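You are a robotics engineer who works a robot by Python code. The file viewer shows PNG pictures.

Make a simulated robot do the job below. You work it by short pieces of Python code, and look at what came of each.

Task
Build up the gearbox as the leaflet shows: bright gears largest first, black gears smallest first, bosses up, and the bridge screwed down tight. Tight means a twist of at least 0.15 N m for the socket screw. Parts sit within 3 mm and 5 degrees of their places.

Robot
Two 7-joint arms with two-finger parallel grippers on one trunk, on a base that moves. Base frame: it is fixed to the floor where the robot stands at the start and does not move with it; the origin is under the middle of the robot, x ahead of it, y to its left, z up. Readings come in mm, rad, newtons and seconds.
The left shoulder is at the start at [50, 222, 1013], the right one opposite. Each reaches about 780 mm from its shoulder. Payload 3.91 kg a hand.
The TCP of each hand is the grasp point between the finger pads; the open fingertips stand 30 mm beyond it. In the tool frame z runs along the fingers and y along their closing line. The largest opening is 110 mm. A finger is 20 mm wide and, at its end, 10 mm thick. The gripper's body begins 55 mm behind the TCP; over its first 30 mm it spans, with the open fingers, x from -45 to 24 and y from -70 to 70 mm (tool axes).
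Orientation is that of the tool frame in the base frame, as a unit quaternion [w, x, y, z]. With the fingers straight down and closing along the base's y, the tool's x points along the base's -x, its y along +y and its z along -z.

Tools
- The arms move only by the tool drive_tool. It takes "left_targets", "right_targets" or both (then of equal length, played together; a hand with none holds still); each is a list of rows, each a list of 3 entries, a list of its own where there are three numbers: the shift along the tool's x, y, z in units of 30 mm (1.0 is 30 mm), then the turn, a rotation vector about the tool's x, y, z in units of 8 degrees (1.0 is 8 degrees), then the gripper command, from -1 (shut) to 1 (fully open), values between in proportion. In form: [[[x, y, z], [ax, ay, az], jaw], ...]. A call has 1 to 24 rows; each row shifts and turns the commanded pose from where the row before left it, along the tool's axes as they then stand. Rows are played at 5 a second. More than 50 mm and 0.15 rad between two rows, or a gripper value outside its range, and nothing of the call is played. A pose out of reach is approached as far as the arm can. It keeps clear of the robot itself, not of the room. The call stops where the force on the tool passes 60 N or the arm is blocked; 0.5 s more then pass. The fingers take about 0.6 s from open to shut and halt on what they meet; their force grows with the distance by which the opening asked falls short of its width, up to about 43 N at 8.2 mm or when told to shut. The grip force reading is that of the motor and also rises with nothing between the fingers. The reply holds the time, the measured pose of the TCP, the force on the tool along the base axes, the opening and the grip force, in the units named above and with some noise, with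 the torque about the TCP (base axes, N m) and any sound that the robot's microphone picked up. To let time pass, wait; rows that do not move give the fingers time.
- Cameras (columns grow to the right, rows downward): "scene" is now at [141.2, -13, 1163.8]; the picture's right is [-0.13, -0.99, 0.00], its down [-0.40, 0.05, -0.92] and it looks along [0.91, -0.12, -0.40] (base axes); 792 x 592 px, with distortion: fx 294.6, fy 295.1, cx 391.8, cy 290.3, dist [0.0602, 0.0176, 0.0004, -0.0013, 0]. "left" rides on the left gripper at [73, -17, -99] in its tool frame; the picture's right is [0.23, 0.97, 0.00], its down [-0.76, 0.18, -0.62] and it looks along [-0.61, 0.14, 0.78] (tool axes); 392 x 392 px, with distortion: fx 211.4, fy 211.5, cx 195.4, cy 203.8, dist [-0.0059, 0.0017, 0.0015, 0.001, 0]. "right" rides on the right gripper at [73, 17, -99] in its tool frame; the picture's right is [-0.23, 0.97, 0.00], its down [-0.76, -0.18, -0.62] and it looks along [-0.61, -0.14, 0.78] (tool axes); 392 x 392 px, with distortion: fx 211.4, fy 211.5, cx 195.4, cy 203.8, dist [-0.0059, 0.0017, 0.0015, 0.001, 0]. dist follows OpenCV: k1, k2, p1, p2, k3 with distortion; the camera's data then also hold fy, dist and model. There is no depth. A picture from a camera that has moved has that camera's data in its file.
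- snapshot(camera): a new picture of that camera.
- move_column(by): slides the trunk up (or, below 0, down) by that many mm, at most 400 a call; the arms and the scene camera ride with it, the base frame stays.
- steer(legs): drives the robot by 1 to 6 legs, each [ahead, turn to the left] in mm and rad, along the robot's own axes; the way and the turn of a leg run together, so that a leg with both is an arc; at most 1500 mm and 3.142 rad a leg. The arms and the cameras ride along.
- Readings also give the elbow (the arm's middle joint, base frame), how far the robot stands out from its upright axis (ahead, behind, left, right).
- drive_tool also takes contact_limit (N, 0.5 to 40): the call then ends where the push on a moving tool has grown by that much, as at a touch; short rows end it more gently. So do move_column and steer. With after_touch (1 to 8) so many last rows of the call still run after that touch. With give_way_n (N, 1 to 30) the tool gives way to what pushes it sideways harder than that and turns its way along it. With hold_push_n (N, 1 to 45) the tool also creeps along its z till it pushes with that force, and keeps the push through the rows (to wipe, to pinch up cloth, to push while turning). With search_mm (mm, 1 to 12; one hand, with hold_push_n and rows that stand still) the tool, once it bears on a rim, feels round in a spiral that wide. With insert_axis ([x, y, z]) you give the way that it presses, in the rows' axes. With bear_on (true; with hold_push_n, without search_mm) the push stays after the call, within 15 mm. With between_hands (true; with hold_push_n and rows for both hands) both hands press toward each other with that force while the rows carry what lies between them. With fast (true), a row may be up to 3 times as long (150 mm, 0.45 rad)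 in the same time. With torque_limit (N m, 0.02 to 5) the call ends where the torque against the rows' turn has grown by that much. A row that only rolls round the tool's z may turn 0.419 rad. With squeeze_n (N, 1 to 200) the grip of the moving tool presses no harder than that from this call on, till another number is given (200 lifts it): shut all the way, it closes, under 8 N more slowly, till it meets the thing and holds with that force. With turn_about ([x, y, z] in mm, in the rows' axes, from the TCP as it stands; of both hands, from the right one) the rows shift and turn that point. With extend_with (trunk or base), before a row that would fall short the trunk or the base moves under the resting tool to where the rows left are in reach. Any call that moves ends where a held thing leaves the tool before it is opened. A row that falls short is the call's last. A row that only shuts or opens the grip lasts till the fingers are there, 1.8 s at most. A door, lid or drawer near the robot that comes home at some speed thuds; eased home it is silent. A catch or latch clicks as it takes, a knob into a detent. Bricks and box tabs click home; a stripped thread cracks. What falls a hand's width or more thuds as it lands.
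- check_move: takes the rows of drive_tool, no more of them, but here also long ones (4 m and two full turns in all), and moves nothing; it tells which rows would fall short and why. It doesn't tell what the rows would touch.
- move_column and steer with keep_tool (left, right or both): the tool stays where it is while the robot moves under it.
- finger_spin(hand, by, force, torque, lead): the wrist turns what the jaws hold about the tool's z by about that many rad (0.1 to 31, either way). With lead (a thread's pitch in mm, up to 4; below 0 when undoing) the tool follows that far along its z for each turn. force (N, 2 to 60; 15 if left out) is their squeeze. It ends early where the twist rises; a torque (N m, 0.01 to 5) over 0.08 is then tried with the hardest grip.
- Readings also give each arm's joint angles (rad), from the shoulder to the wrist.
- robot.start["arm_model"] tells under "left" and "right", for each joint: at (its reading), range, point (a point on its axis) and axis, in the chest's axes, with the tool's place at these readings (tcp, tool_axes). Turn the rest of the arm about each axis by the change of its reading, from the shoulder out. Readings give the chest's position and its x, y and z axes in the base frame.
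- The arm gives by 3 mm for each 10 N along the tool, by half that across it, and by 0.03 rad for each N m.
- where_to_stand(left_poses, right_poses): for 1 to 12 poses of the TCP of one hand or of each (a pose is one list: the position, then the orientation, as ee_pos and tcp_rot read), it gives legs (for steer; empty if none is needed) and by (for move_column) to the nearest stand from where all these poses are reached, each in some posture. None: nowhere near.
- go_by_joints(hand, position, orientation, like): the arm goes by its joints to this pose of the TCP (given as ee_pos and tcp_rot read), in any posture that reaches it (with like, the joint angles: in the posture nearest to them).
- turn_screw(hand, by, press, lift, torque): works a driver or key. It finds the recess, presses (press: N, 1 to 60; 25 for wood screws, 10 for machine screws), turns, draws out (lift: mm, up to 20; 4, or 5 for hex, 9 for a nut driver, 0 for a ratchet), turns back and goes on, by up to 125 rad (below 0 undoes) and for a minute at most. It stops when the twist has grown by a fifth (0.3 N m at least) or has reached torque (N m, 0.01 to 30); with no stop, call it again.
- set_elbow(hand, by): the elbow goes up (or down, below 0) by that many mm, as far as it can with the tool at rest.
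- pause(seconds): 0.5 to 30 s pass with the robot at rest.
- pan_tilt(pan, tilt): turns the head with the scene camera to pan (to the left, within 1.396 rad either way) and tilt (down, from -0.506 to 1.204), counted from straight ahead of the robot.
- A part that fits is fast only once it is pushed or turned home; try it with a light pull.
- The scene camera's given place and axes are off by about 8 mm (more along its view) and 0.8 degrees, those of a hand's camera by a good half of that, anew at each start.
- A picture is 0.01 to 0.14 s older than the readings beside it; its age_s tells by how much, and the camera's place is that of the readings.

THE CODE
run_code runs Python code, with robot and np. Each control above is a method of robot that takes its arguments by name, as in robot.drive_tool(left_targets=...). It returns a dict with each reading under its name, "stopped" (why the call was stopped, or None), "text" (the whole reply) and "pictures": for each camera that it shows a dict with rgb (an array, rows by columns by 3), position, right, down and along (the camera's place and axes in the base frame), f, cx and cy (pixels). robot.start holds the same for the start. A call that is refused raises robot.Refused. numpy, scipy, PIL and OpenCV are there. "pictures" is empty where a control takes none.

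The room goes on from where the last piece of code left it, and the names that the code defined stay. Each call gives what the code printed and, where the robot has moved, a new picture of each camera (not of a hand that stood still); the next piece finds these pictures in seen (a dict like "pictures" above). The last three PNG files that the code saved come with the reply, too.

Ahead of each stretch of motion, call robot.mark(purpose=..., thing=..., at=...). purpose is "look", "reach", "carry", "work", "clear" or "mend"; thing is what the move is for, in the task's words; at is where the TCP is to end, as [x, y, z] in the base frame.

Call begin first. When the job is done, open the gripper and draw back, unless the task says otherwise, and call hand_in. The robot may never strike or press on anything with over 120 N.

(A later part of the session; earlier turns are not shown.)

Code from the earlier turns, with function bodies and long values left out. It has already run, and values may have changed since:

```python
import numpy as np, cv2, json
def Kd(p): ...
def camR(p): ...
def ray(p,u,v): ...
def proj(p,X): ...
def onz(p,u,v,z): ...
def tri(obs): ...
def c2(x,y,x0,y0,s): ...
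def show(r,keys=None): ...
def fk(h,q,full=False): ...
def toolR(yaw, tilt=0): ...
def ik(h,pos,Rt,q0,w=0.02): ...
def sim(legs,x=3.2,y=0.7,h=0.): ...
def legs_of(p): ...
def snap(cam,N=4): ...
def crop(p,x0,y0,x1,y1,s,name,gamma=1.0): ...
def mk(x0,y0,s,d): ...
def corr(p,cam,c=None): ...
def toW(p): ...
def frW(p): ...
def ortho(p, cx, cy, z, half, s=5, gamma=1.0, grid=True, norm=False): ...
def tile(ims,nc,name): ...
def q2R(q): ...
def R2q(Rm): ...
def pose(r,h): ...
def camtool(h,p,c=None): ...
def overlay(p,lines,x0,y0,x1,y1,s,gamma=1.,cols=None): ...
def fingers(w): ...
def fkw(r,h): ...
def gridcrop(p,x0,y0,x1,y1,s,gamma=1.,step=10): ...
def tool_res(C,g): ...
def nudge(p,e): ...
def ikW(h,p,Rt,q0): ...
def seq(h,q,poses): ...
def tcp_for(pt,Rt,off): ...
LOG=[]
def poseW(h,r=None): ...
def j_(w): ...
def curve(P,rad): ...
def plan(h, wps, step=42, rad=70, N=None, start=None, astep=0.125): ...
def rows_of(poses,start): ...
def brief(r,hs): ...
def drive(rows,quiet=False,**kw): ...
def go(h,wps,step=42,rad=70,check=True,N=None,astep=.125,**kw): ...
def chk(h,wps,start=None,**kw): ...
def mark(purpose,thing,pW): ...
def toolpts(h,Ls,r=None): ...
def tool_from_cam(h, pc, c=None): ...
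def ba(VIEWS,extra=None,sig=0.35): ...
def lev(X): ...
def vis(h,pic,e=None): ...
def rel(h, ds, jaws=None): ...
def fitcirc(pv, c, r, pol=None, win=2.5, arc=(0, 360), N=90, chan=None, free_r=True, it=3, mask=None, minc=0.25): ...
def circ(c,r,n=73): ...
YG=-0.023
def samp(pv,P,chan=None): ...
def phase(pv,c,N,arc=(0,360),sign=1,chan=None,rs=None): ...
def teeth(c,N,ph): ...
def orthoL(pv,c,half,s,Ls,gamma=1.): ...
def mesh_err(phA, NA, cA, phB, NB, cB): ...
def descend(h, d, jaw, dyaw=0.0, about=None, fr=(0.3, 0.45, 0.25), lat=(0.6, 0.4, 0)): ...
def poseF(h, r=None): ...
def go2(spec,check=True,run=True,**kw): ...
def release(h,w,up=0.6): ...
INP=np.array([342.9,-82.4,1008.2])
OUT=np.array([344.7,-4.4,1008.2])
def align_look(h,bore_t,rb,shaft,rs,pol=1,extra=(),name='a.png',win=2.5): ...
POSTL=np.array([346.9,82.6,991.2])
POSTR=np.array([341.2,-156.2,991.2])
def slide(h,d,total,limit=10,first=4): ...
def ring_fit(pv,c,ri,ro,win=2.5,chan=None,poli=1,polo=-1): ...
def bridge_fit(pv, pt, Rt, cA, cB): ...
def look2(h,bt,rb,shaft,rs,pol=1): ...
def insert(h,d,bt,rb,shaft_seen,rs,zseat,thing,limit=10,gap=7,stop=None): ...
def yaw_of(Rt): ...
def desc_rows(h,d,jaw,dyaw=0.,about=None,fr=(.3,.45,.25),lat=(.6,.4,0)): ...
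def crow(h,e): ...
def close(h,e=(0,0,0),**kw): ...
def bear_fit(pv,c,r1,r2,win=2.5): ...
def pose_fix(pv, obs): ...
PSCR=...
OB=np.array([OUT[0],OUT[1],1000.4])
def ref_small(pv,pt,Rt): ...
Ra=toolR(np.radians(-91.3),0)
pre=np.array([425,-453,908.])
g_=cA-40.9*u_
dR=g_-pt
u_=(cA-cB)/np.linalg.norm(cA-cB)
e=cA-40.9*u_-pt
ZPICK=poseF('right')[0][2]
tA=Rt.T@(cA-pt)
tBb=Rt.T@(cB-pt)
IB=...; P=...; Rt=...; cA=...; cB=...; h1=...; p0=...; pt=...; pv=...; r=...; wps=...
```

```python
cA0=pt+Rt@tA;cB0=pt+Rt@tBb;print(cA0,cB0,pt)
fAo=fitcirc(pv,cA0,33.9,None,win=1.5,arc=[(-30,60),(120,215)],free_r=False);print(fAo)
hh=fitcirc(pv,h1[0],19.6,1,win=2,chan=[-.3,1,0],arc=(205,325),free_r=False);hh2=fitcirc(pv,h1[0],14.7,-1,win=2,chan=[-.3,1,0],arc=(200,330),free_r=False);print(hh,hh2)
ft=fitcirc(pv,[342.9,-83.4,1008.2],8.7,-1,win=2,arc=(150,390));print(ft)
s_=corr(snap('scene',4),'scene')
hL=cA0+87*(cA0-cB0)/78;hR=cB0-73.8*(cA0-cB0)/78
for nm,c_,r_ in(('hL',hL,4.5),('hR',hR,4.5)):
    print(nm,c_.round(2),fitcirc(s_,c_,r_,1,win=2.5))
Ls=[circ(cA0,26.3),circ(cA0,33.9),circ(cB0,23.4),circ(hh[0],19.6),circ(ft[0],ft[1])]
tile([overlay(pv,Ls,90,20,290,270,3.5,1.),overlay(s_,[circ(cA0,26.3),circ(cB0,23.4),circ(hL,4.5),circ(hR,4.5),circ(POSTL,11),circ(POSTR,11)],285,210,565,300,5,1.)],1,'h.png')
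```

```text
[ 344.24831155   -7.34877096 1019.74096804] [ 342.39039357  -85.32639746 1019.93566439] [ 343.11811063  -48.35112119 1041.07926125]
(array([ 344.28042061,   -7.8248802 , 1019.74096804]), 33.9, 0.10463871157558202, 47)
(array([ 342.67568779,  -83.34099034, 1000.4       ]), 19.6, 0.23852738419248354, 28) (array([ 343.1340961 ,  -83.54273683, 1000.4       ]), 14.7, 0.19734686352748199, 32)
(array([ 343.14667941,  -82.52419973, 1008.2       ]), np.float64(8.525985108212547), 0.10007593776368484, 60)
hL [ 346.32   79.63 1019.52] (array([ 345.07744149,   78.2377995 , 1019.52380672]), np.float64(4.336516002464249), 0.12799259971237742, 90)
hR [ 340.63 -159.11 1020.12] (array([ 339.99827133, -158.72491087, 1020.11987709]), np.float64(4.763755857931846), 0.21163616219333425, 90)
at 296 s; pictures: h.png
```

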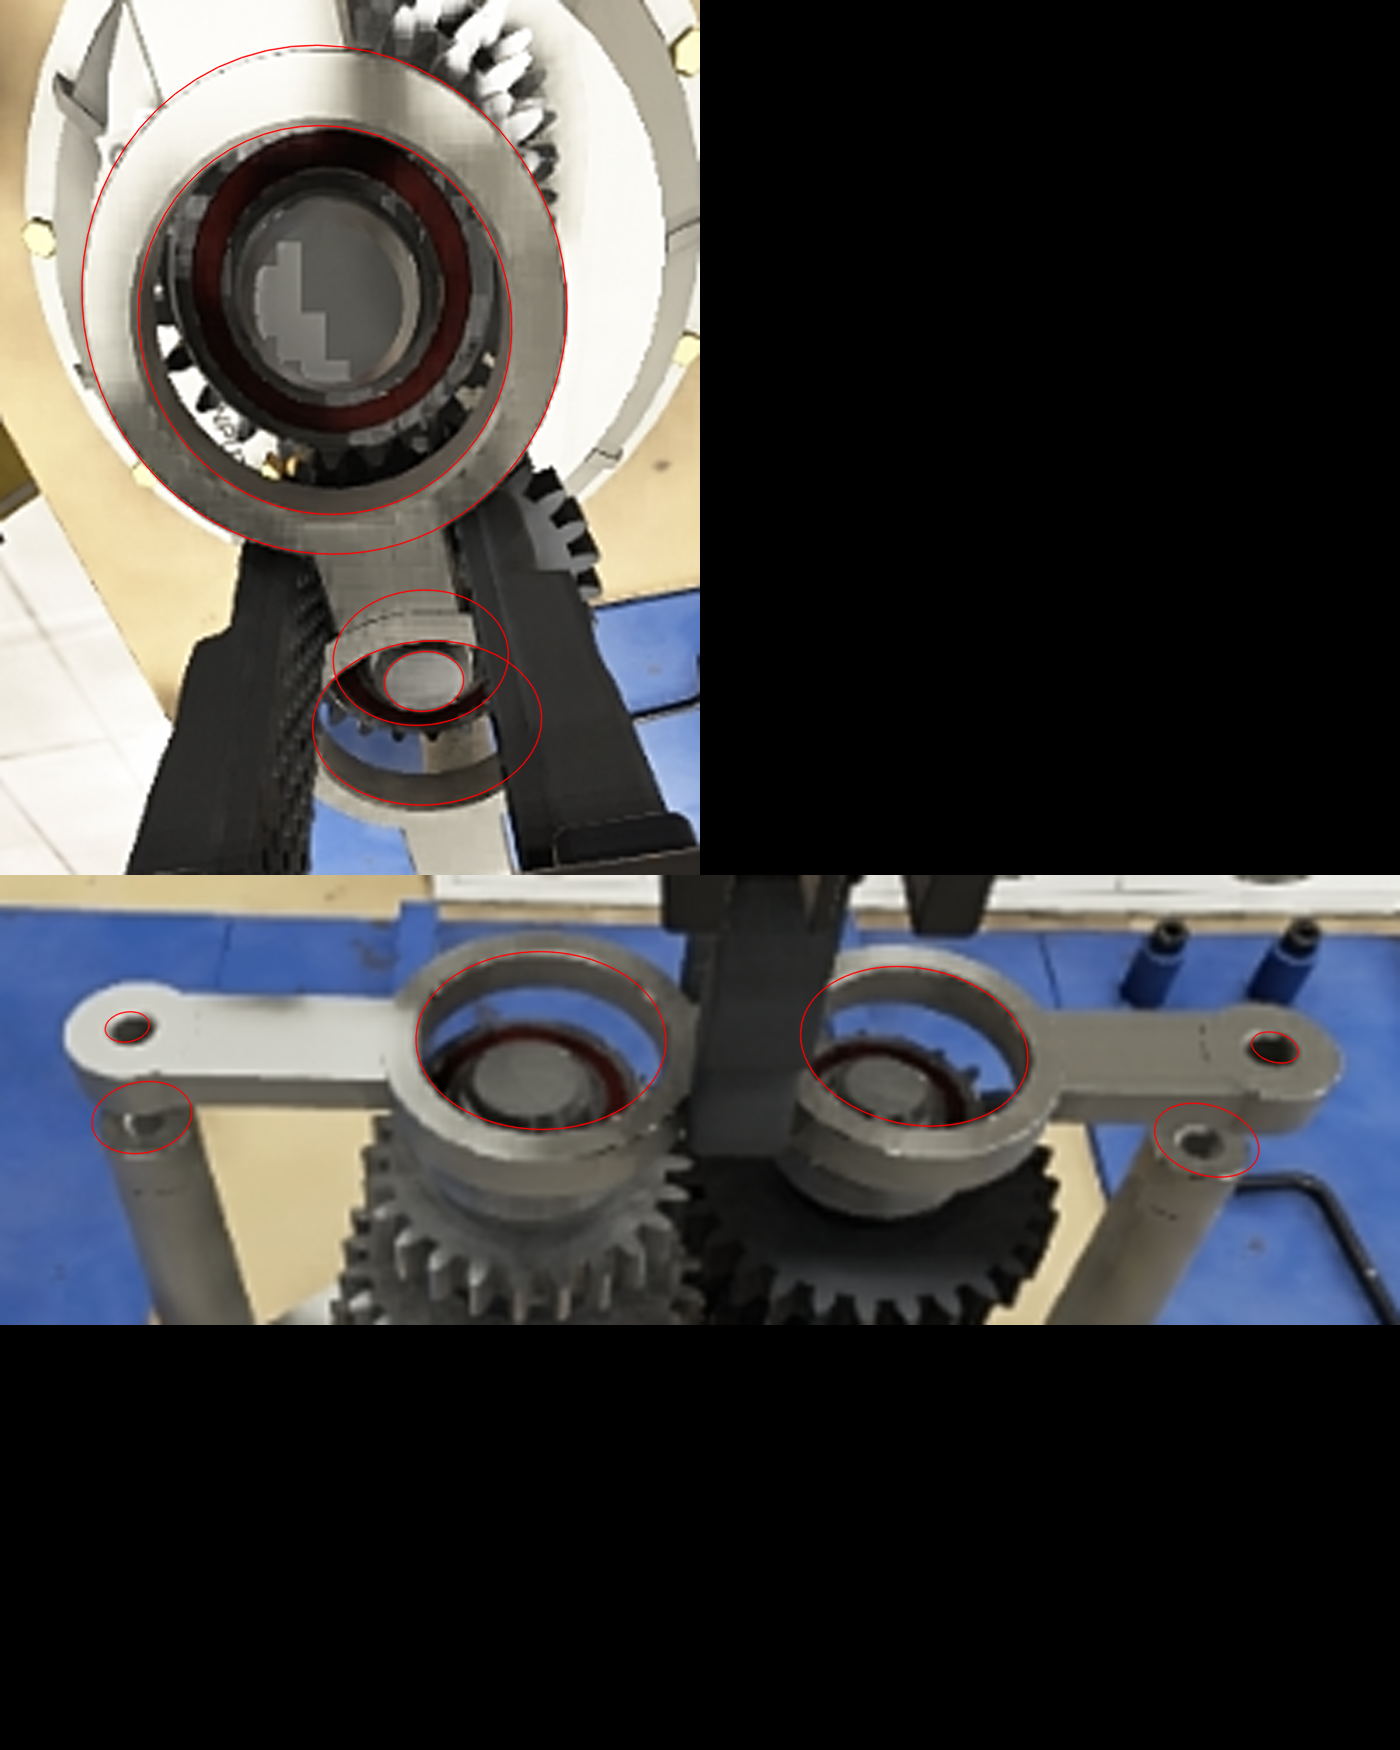

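```python
d=np.array([.7,2.45,0])
p=poseW('right')[0];mark('carry','bridge',[p[0]+d[0],p[1]+d[1],ZPICK+166.7])
drive({'right':rel('right',[d*.9+[0,0,-2.],[0,0,-2.]])})
P=snap('right',3);pv,pt,Rt=vis('right',P)
cA0=pt+Rt@tA
fAo=fitcirc(pv,cA0,33.9,None,win=1.5,arc=[(-30,60),(120,215)],free_r=False);print(cA0,fAo)
g1,g2=bear_fit(pv,OB,22.7,17.7,win=3)
d=(g1[0]+g2[0])/2-(fAo[0]*.7+cA0*.3);print('d',d)
tile([overlay(pv,[circ(fAo[0],33.9),circ(fAo[0],27.2),circ(g1[0],g1[1]),circ(g2[0],g2[1])],90,20,290,270,4,.8)],1,'h.png')
if np.linalg.norm(d[:2])<1.6:
    r=slide('right',d*.7,poseF('right')[0][2]-(ZPICK+166.7)+5,10,first=1.)
    print('rise',poseF('right')[0][2]-ZPICK)
```

```text
t 296.8 stopped: None
  right [ 345.5  -45.8 1038.3] yaw,tilt,roll [-91.3  -0.2   0.1] F [ 0.1 -0.4 -2.2] T [ 0.02  0.01 -0.01] w 26.7 g 42.7 q [2.091, 0.424, -1.794, 1.976, -1.131, 1.398, -0.089]
  > right joints allow a turn about the tool's z of: [3.84, -2.967]
  chest [   0.7   -0.1 1133.5]
[ 346.75584628   -3.54426541 1016.2806556 ] (array([ 346.80025754,   -3.96645344, 1016.2806556 ]), 33.9, 0.10238236458733496, 47)
 red ring [ 345.15   -4.38 1000.4 ] 22.37 0.09 78 [ 344.99   -4.49 1000.4 ] 17.67 0.11 85
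d [ -1.72055837  -0.59779823 -15.8806556 ]
at 297 s; pictures: scene, right, h.png
```

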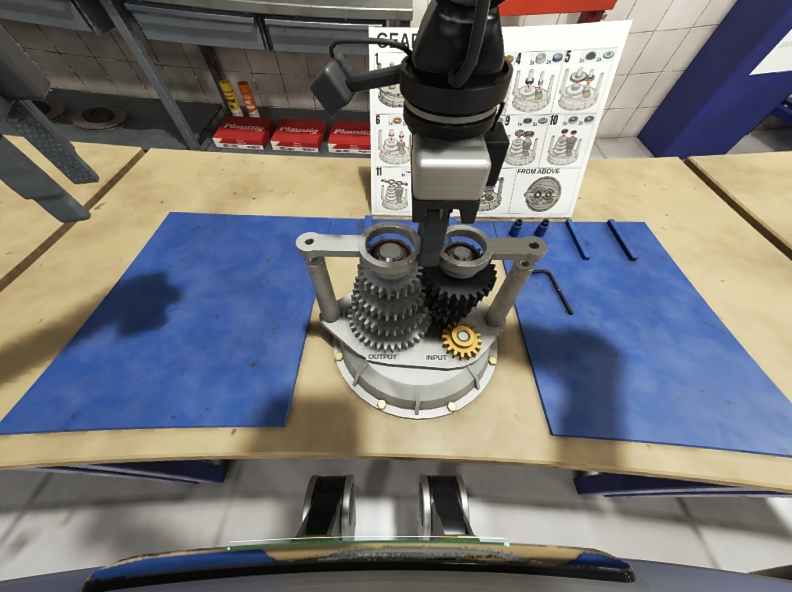

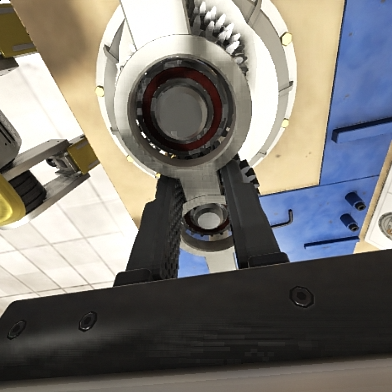

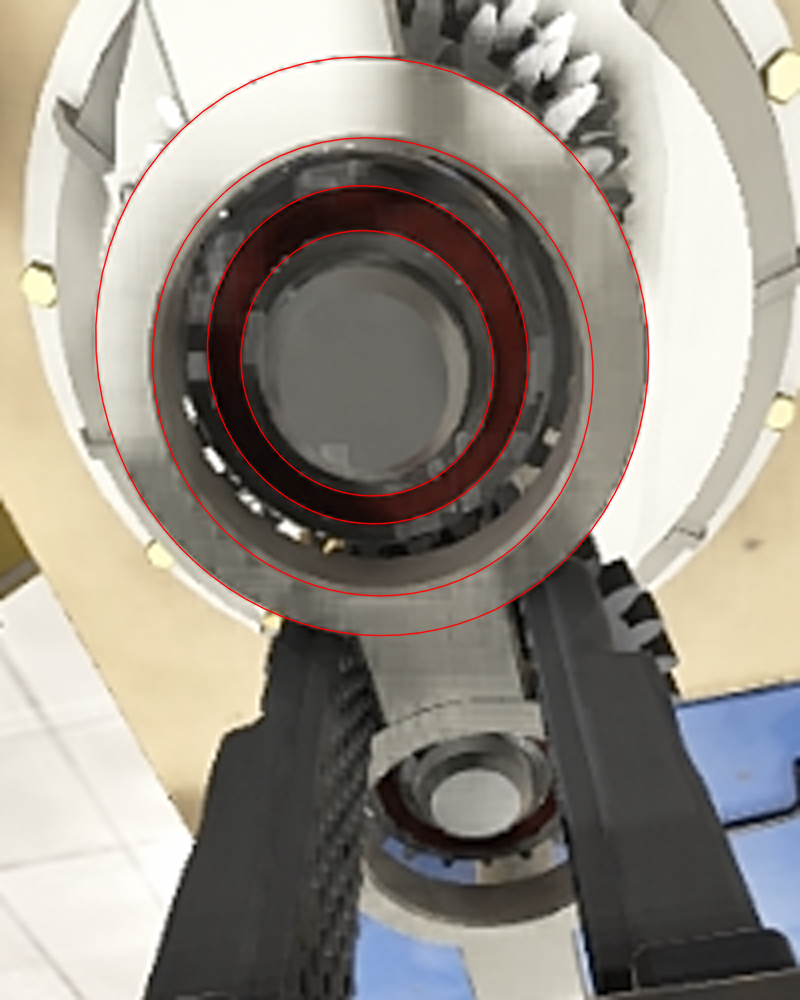

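```python
r=slide('right',d*.9,poseF('right')[0][2]-(ZPICK+166.7)+5,8,first=1.)
print('rise',poseF('right')[0][2]-ZPICK)
P=snap('right',3);pv,pt,Rt=vis('right',P)
cA0=pt+Rt@tA
fAo=fitcirc(pv,cA0,33.9,None,win=1.5,arc=[(-30,60),(120,215)],free_r=False);print(cA0,fAo)
g1,g2=bear_fit(pv,OB,22.7,17.7,win=3)
d=(g1[0]+g2[0])/2-(fAo[0]*.7+cA0*.3);print('d',d)
SC=snap('scene',4)
tile([overlay(pv,[circ(g1[0],g1[1])],90,20,290,270,3.2,.8),crop(SC,285,210,565,310,5,None)],1,'h.png')
```

```text
t 301.0 stopped: stopped in row 5 (right hand): the force on the tool changed by as much as was asked; the commanded pose now lies on the row's line, as far along as the tool got
  right [ 343.   -46.2 1024.1] yaw,tilt,roll [-91.3  -0.3   0. ] F [-2.4 -0.7  0.2] T [0.04 0.03 0.01] w 26.5 g 43.2 q [2.065, 0.426, -1.812, 1.993, -1.164, 1.372, -0.075]
  > right joints allow a turn about the tool's z of: [3.84, -2.967]
  > stopped in row 5 (right hand): the force on the tool changed by as much as was asked; the commanded pose now lies on the row's line, as far along as the tool got
  chest [   0.2   -0.2 1133.5]
z [ 343.6  -46.4 1023.7]
rise 166.5926695712235
[ 345.00380396   -4.10655316 1002.57131267] (array([ 344.92183955,   -4.28319285, 1002.57131267]), 33.9, 0.1826846680068286, 45)
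 red ring [ 344.49   -4.61 1000.4 ] 22.61 0.09 90 [ 344.5    -4.51 1000.4 ] 17.79 0.1 90
d [-0.45065156 -0.3274113  -2.17131267]
at 302 s; pictures: scene, right, h.png
```

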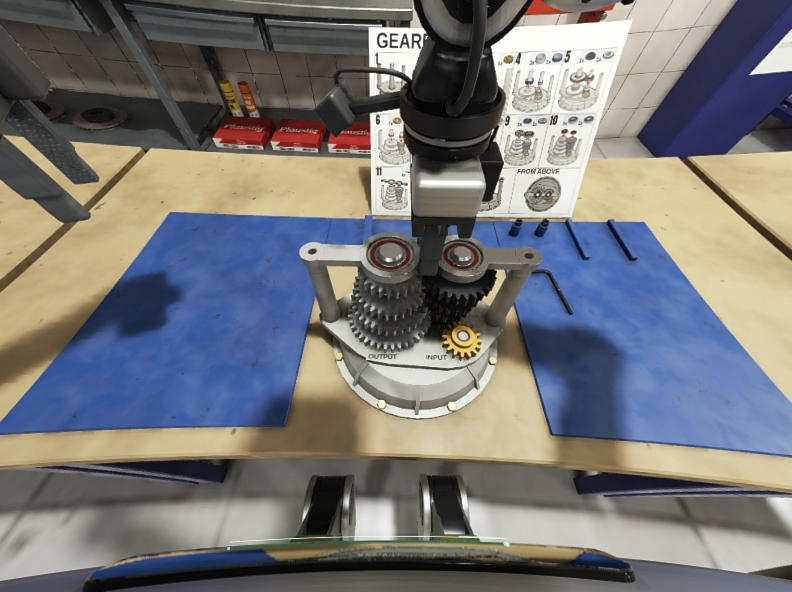

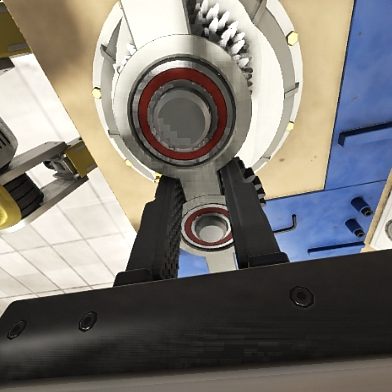

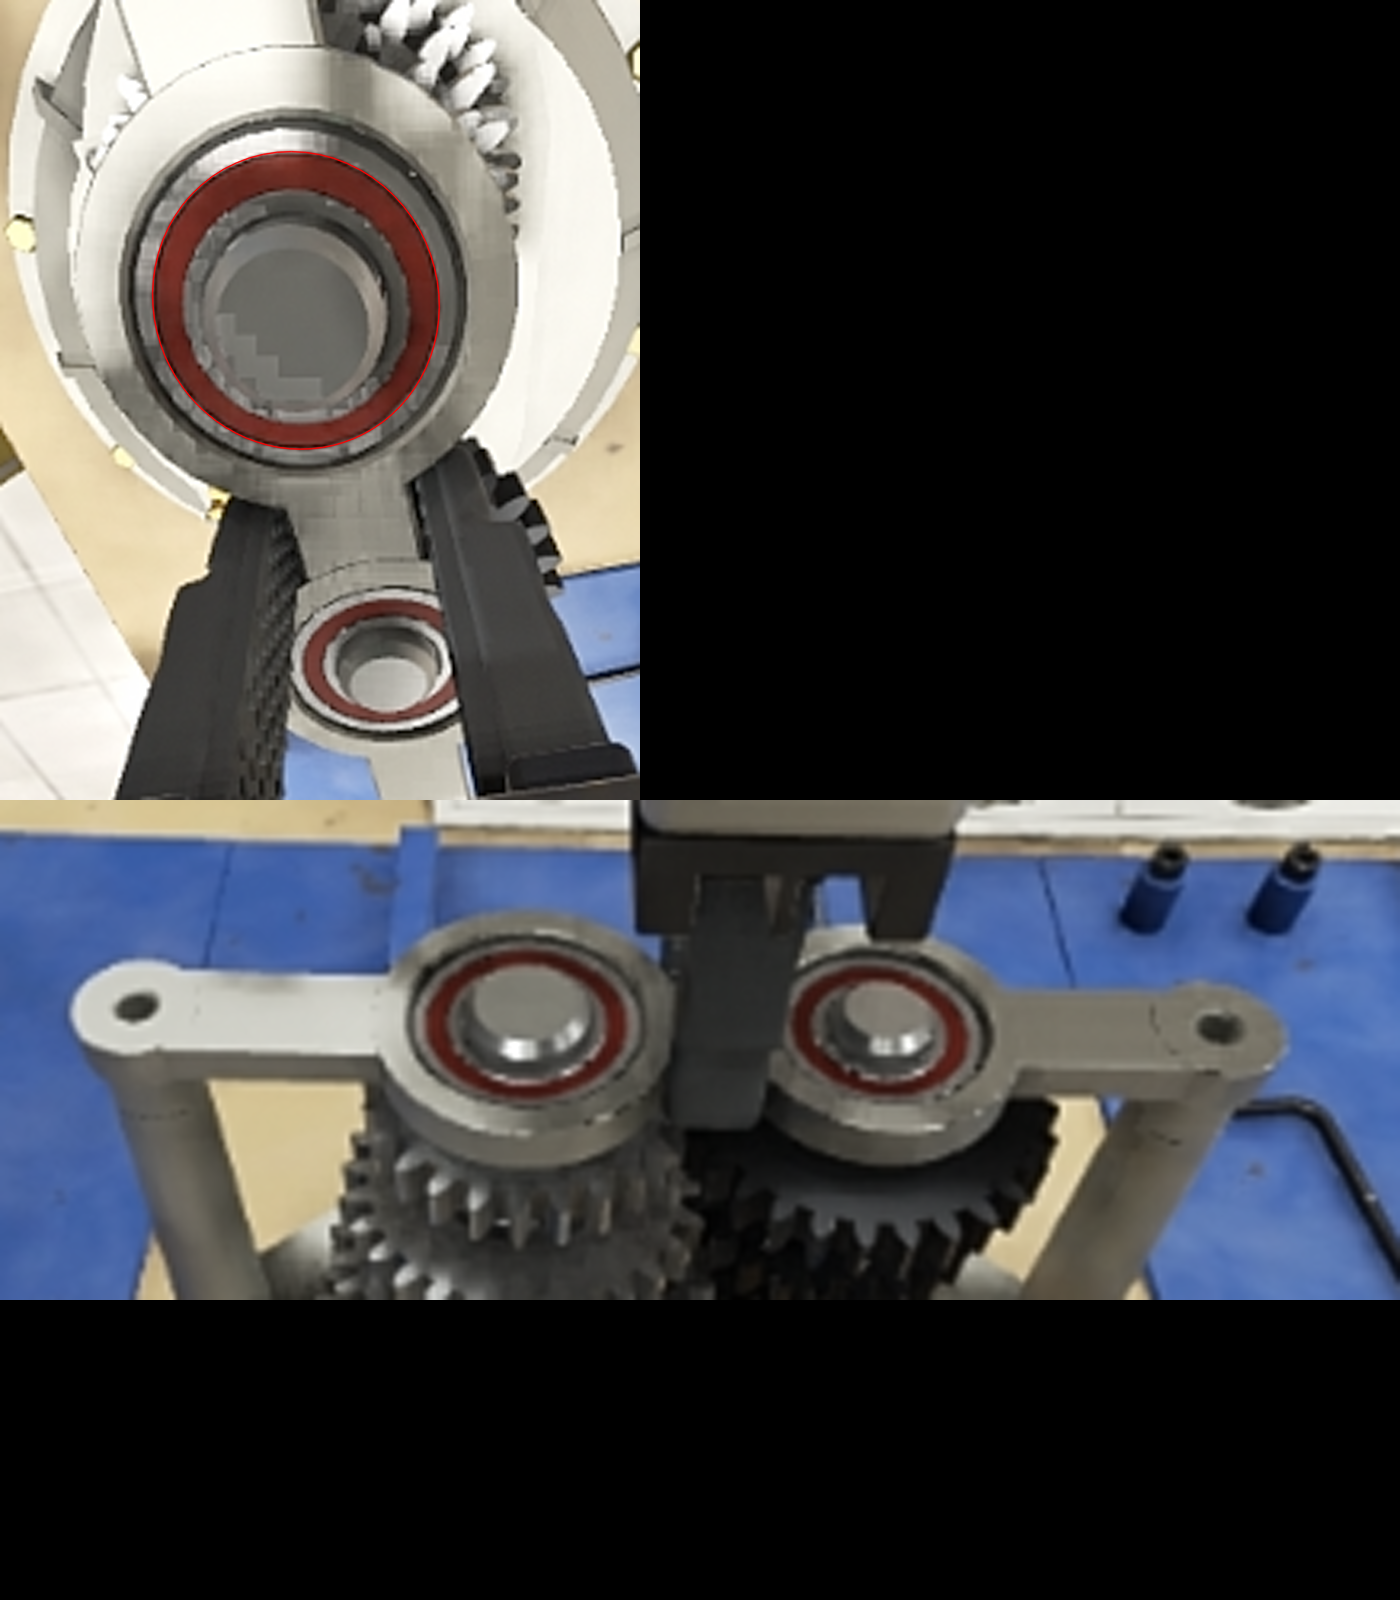

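```python
pvs,pts_,Rts=vis('right',PSCR)
s_=corr(SC,'scene')
for nm,c_ in (('scr1',[569,-254,855.]),('scr2',[569,-304.6,855.])):
    print(nm,proj(pvs,frW(np.array([c_]))).round(1),proj(s_,frW(np.array([c_]))).round(1),proj(pv,frW(np.array([c_]))).round(1))
def scr_lines(c,hh=8,hr=9):
    c=np.array(c,float);return [circ(c,6.5),circ(c-[0,0,hh],6.5),circ(c-[0,0,hh],hr),circ([c[0],c[1],824.5],hr)]
Ls=scr_lines([569,-254,855.])+scr_lines([569,-304.6,855.])
tile([overlay(pvs,Ls,180,180,270,255,8,.7),overlay(pv,Ls,335,185,385,255,8,.7),overlay(s_,Ls,503,210,555,242,14,.7),crop(PSCR,180,180,270,255,8,None,.6)],2,'h.png')
```

```text
scr1 [[252.3 215.7]] [[519.  221.4]] [[367.3 211.5]]
scr2 [[201.4 238.7]] [[545.8 221.1]] [[360.5 233.1]]
at 302 s; pictures: h.png
```

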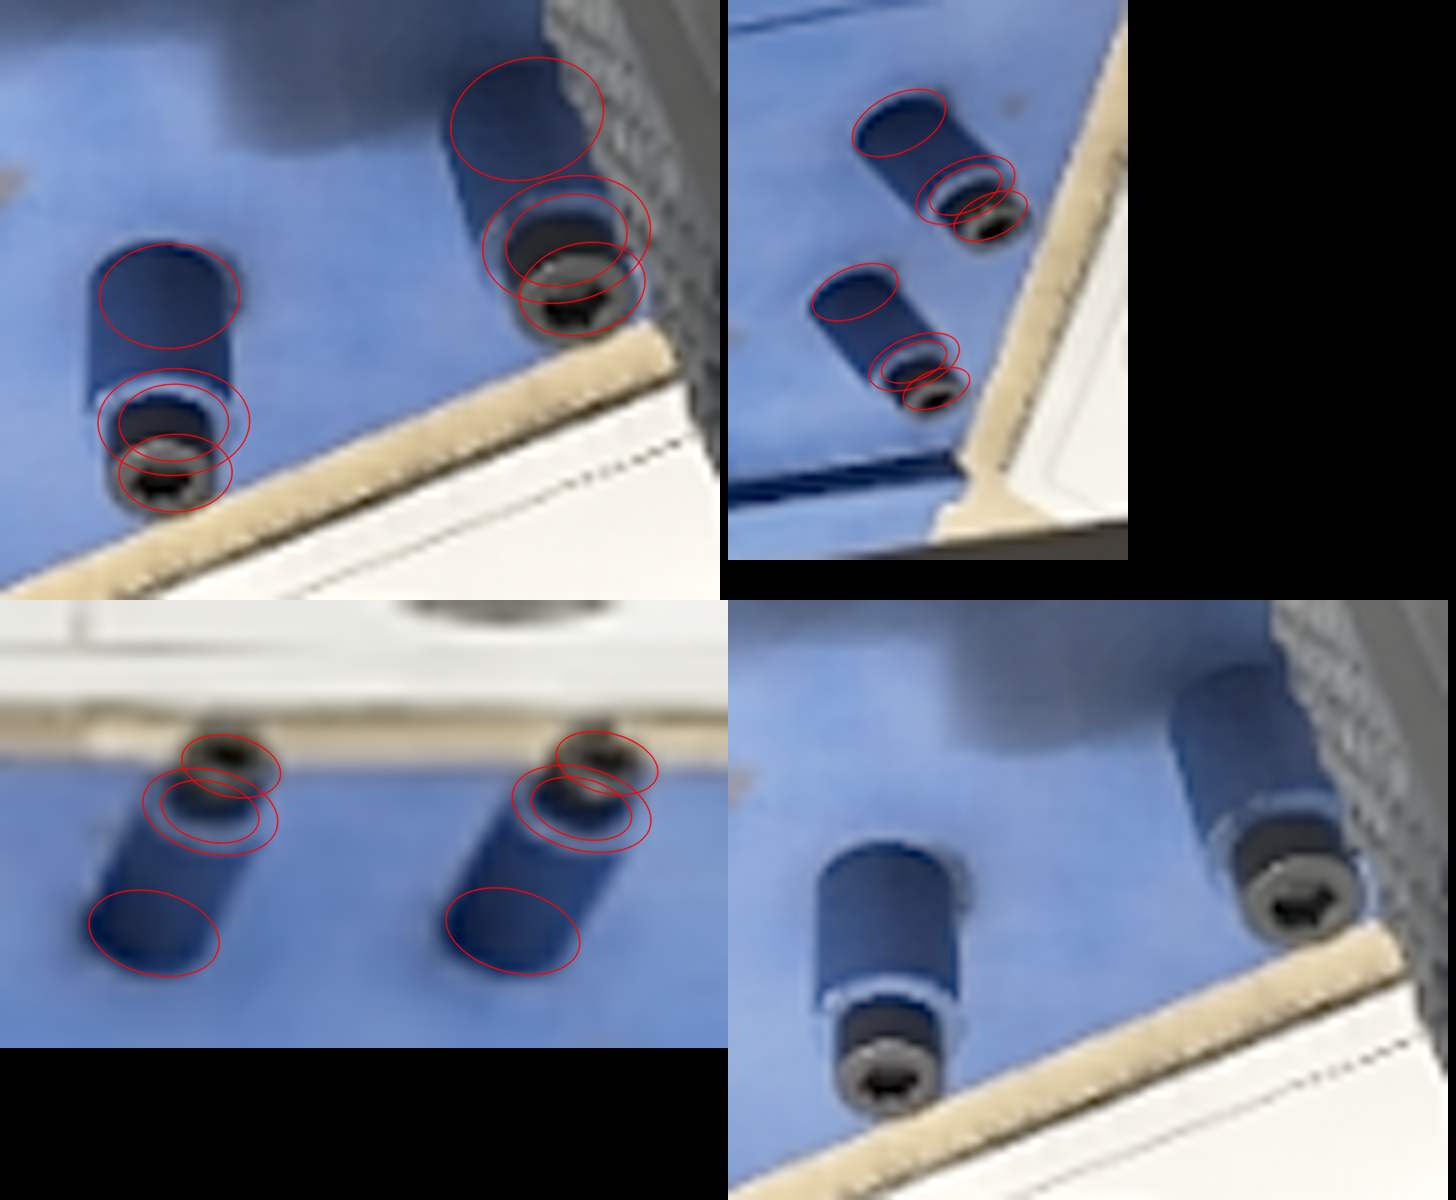

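```python
p0=poseW('right')[0]
mark('clear','bridge',p0+[0,0,45])
release('right',42)
p0=poseW('right')[0]
RS=toolR(np.radians(-91.3),0);pre=np.array([568.5,-254.5,915.])
wps=[(p0+[0,0,52],None,None),(np.array([500,-190,1062.]),RS,30),(pre+[0,0,50],RS,28),(pre,RS,28)]
mark('reach','socket screw',pre-[0,0,35])
r=go('right',wps,rad=55)
if r is not None:
    P=snap('right',4);pv,pt,Rt=vis('right',P);PS1=P
    f1=fitcirc(pv,[569,-254.5,856.5],6.5,None,win=2.5);print(f1,pt,poseF('right')[0])
    SC=snap('scene',4);s_=corr(SC,'scene')
    tile([overlay(pv,scr_lines(f1[0]),140,110,260,230,7,.7),crop(SC,285,210,565,310,5,None)],1,'h.png')
```

```text
t 302.9 stopped: None
  right [ 344.5  -46.2 1023.7] yaw,tilt,roll [-91.3  -0.3   0. ] F [-0.5 -0.8  0.3] T [0.03 0.   0.02] w 42.3 g 0.0 q [2.065, 0.426, -1.812, 1.991, -1.164, 1.372, -0.079]
  > right joints allow a turn about the tool's z of: [3.84, -2.967]
  chest [   0.6   -0.1 1133.5]
t 305.6 stopped: None
  right [ 567.7 -255.2  918.4] yaw,tilt,roll [-91.3   0.1  -0.3] F [-0.1  0.4  0.5] T [ 0.01 -0.04  0.01] w 29.2 g 0.1 q [1.7, 0.579, -1.925, 1.103, -1.342, 1.375, -1.066]
  > right joints allow a turn about the tool's z of: [4.189, -1.92]
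  chest [   0.4   -0.  1134.1]
(array([ 567.76877772, -254.07130927,  856.5       ]), np.float64(6.326111944975825), 0.20221370951814688, 76) [ 567.32125743 -254.28082524  918.4926273 ] [ 567.57581329 -255.6004252   918.00712873]
at 306 s; pictures: scene, right, h.png
```

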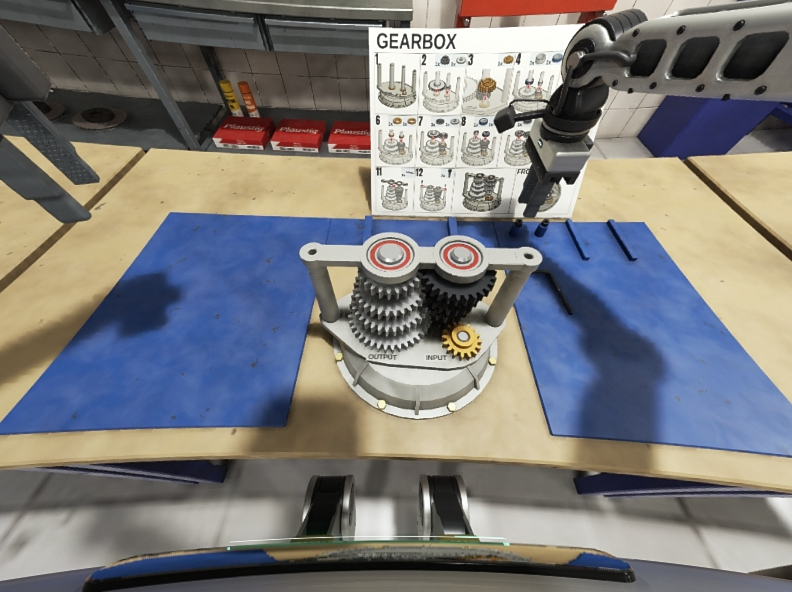

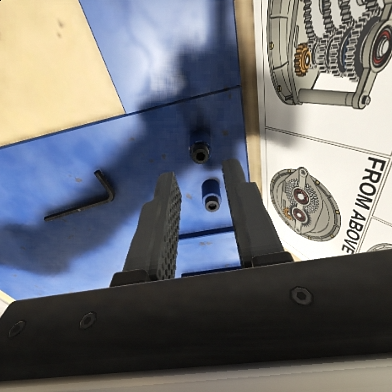

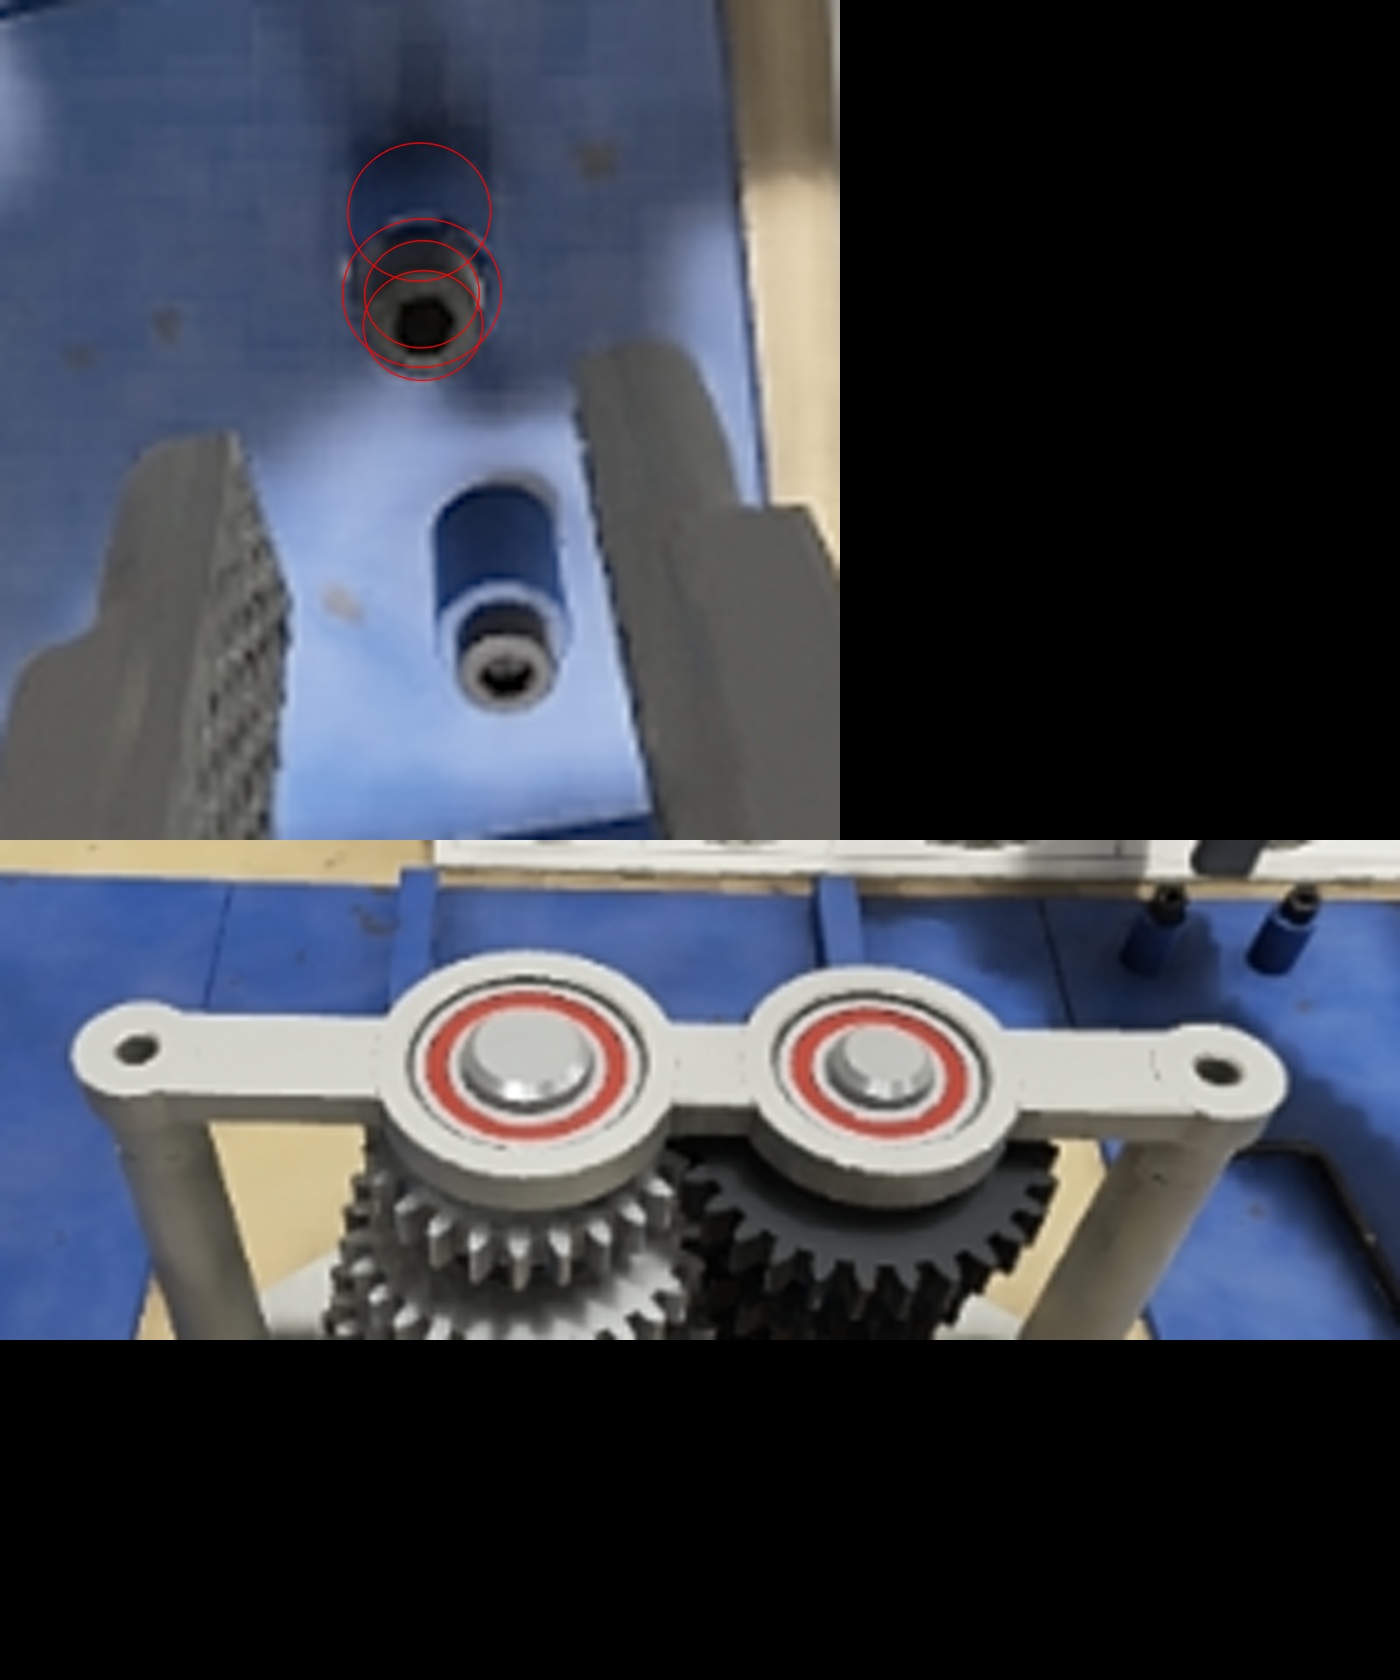

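```python
X2,er=tri([(pv,211.6,205.5),(pvs,199.5,239.25)]);print(toW(X2),er)
X1,er=tri([(pv,200.1,155.6),(pvs,251.3,217.0)]);print(toW(X1),er)
for z in (855,856,857):
    f2=fitcirc(pv,toW(onz(pv,211.6,205.5,z)),6.5,None,win=1.5);print(z,f2)
c2=toW(X2)
Ls=[circ(c2,6.5),circ(c2-[0,0,8],6.5),circ(c2-[0,0,9],9),circ([c2[0],c2[1],824.5],9)]
# bridge holes in the scene picture
g1,g2=bear_fit(s_,OB,22.6,17.7,win=3);h1,h2=bear_fit(s_,IB,19.6,14.7,win=3)
for nm,c_ in(('L',POSTL+[0,0,12]),('R',POSTR+[0,0,12])):
    a=fitcirc(s_,c_,4.5,1,win=2.5);b=fitcirc(s_,a[0],13.5,-1,win=2.5,arc=(-20,200) if nm=='L' else (160,380));print(nm,c_,a,b)
a=fitcirc(s_,OUT,11.6,None,win=1.5);b=fitcirc(s_,INP,8.7,None,win=1.5);print(a,b)
tile([overlay(pv,Ls,190,170,235,220,14,.7),overlay(pvs,Ls,180,200,225,250,14,.7)],2,'h.png')
```

```text
[ 566.53999305 -304.6785257   856.60658133] [array([0.3, 0.8]), array([ 0.5, -0.7])]
[ 568.1397345  -254.35881804  856.40310656] [array([0.4, 0.8]), array([ 0.5, -0.6])]
855 (array([ 566.40075857, -305.7346433 ,  855.        ]), np.float64(6.63497347584664), 0.10426448386511922, 90)
856 (array([ 566.50296702, -304.926777  ,  856.        ]), np.float64(6.588610110757528), 0.10917570697914591, 90)
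857 (array([ 566.61769811, -304.11533327,  857.        ]), np.float64(6.546019101522334), 0.09990543362800741, 90)
 red ring [ 345.4    -4.27 1000.4 ] 22.44 0.1 90 [ 345.06   -4.37 1000.4 ] 17.74 0.2 90
 red ring [ 343.46  -82.22 1000.4 ] 19.37 0.1 90 [ 343.2   -82.26 1000.4 ] 14.57 0.1 90
L [ 346.9   82.6 1003.2] (array([ 345.74567284,   81.15800776, 1003.2       ]), np.float64(4.4332488371727266), 0.10054294669749808, 90) (array([ 346.51648535,   81.10249443, 1003.2       ]), np.float64(14.124971903559535), 0.09545020064720866, 55)
R [ 341.2 -156.2 1003.2] (array([ 340.28420073, -154.00900689, 1003.2       ]), np.float64(4.188613747662466), 0.2552002871365975, 90) (array([ 340.87829417, -154.28083965, 1003.2       ]), np.float64(14.048670797103236), 0.0988326324313551, 55)
(array([ 343.66994185,   -4.34047779, 1008.2       ]), np.float64(11.692910273791277), 0.25021415683540216, 82) (array([ 341.45716401,  -81.66021037, 1008.2       ]), np.float64(8.519058583068126), 0.10892226174102504, 84)
at 306 s; pictures: h.png
```

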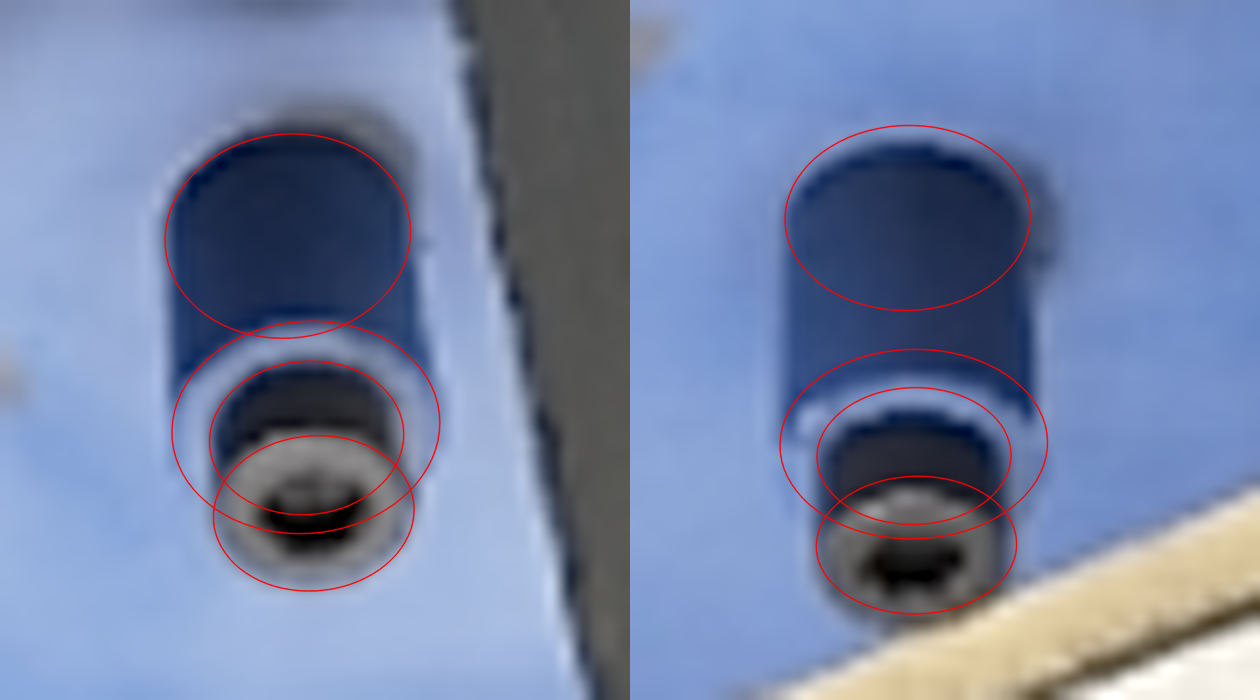

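```python
ro=[r_ for r_ in LOG if 282<r_['time_s']<290]
for r_ in ro:
    so=corr(r_['pictures']['scene'],'scene')
    g1,g2=bear_fit(so,OB,22.6,17.7,win=3);h1,h2=bear_fit(so,IB,19.6,14.7,win=3)
    for nm,c_ in(('L',POSTL),('R',POSTR)):
        a=fitcirc(so,c_,4,1,win=2.5);b=fitcirc(so,a[0],11,-1,win=2.5);print(nm,a[0].round(2),round(a[1],2),b[0].round(2),round(b[1],2))
    print(toW(so['position']))
print(toW(s_['position']))
for z in (1000,1001.5,1003.2):
    o=[]
    for nm,c_ in(('L',POSTL),('R',POSTR)):
        c_=np.array([c_[0],c_[1],z]);a=fitcirc(s_,c_,4.5,1,win=3);b=fitcirc(s_,a[0],14,-1,win=2.5,arc=(-20,200) if nm=='L' else (160,380));o+=[a[0][:2].round(2),b[0][:2].round(2)]
    a=fitcirc(s_,[OUT[0],OUT[1],z],34,-1,win=2.5,arc=[(-60,60),(120,240)]);b=fitcirc(s_,[INP[0],INP[1],z],31,-1,win=2.5,arc=[(-60,60),(120,240)])
    print(z,o,a[0].round(2),round(a[1],2),b[0].round(2),round(b[1],2))
```

```text
Traceback (most recent call last):
  File "code126", line 3, in <module>
    so=corr(r_['pictures']['scene'],'scene')
            ~~~~~~~~~~~~~~^^^^^^^^^
KeyError: 'scene'
at 306 s; pictures: none, as the robot has not moved
```

```python
for nm0 in ('sc28','sc27','sc26'):
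    so=corr(globals()[nm0],'scene');print(nm0,toW(so['position']).round(1))
    for nm,c_ in(('L',POSTL),('R',POSTR)):
        a=fitcirc(so,c_,4,1,win=2.5);b=fitcirc(so,a[0],11,-1,win=2.5);print(' ',nm,a[0].round(2),round(a[1],2),b[0].round(2),round(b[1],2))
    a=fitcirc(so,OUT,11.6,None,win=1.5);b=fitcirc(so,INP,8.7,None,win=1.5);print('  shafts',a[0].round(2),round(a[1],2),b[0].round(2),round(b[1],2))
print(toW(s_['position']))
for z in (1000,1001.5,1003.2):
    o=[]
    for nm,c_ in(('L',POSTL),('R',POSTR)):
        c_=np.array([c_[0],c_[1],z]);a=fitcirc(s_,c_,4.5,1,win=3);b=fitcirc(s_,a[0],14,-1,win=2.5,arc=(-20,200) if nm=='L' else (160,380));o+=[a[0][:2].round(2),b[0][:2].round(2)]
    a=fitcirc(s_,[OUT[0],OUT[1],z],34,-1,win=2.5,arc=[(-60,60),(120,240)]);b=fitcirc(s_,[INP[0],INP[1],z],31,-1,win=2.5,arc=[(-60,60),(120,240)])
    print(z,o,a[0].round(2),round(a[1],2),b[0].round(2),round(b[1],2))
```

```text
sc28 [ 118.1   -5.2 1244.1]
  L [345.53  81.08 991.2 ] 3.95 [345.85  81.42 991.2 ] 11.0
  R [ 339.44 -154.09  991.2 ] 3.91 [ 340.13 -154.52  991.2 ] 10.87
  shafts [ 343.42   -4.39 1008.2 ] 11.57 [ 341.34  -81.87 1008.2 ] 8.68
sc27 [ 118.5   -4.9 1237. ]
  L [345.43  80.91 991.2 ] 3.83 [345.93  81.43 991.2 ] 10.95
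  R [ 339.27 -154.03  991.2 ] 3.92 [ 340.02 -154.37  991.2 ] 10.88
  shafts [ 343.41   -4.28 1008.2 ] 11.56 [ 340.89  -82.09 1008.2 ] 8.73
sc26 [ 118.5   -4.9 1240.4]
  L [345.31  81.2  991.2 ] 3.98 [345.92  81.39 991.2 ] 10.98
  R [ 339.57 -153.99  991.2 ] 3.88 [ 339.98 -154.37  991.2 ] 10.97
  shafts [ 343.45   -4.47 1008.2 ] 11.72 [ 341.53  -81.61 1008.2 ] 8.58
[ 118.46028066   -4.85699877 1240.27450067]
1000 [array([348.81,  82.33]), array([349.59,  82.25]), array([ 343.27, -156.03]), array([ 343.88, -156.29])] [ 347.54   -4.29 1000.  ] 34.3 [ 345.67  -82.83 1000.  ] 31.26
1001.5 [array([347.37,  81.78]), array([348.15,  81.72]), array([ 341.87, -155.09]), array([ 342.47, -155.36])] [ 346.11   -4.27 1001.5 ] 34.1 [ 344.26  -82.35 1001.5 ] 31.06
1003.2 [array([345.74,  81.15]), array([346.51,  81.08]), array([ 340.3 , -153.99]), array([ 340.87, -154.28])] [ 344.48   -4.29 1003.2 ] 33.85 [ 342.65  -81.8  1003.2 ] 30.84
at 306 s; pictures: none, as the robot has not moved
```

```python
cS=np.array([567.8,-254.1,856.5])
dR=cS-pt;dR[2]=881-poseF('right')[0][2];print(dR)
drive({'right':desc_rows('right',dR,23)})
def head_fit(pv,c):
    a=fitcirc(pv,c,6.5,None,win=2);b=fitcirc(pv,a[0],3.2,1,win=1.5);print(' head',a[0].round(2),round(a[1],2),round(a[2],2),a[3],' socket',b[0].round(2),round(b[1],2),round(b[2],2));return a,b
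P=snap('right',4);pv,pt,Rt=vis('right',P)
a,b=head_fit(pv,cS);print(pt,poseF('right')[0],'in tool',Rt.T@(b[0]-pt))
tile([overlay(pv,[circ(a[0],a[1]),circ(b[0],b[1])],150,130,250,230,8,.6)],1,'h.png')
```

```text
[  0.47874257   0.18082524 -37.00712873]
t 306.6 stopped: None
  right [ 567.5 -256.   879.6] yaw,tilt,roll [-91.3   0.2  -0.1] F [-0.4 -0.   0.1] T [ 0.01 -0.01 -0.01] w 22.6 g 0.0 q [1.627, 0.564, -1.934, 1.079, -1.368, 1.306, -1.072]
  > right joints allow a turn about the tool's z of: [4.189, -1.92]
  chest [   0.5   -0.  1134.1]
 head [ 567.49 -253.7   856.5 ] 6.35 0.11 88  socket [ 567.61 -253.8   856.5 ] 3.62 0.1
[ 567.54266805 -254.10987037  879.26601117] [ 567.6580951  -255.7242253   879.36734964] in tool [ 0.38237092  0.10258423 22.76475302]
at 307 s; pictures: scene, right, h.png
```

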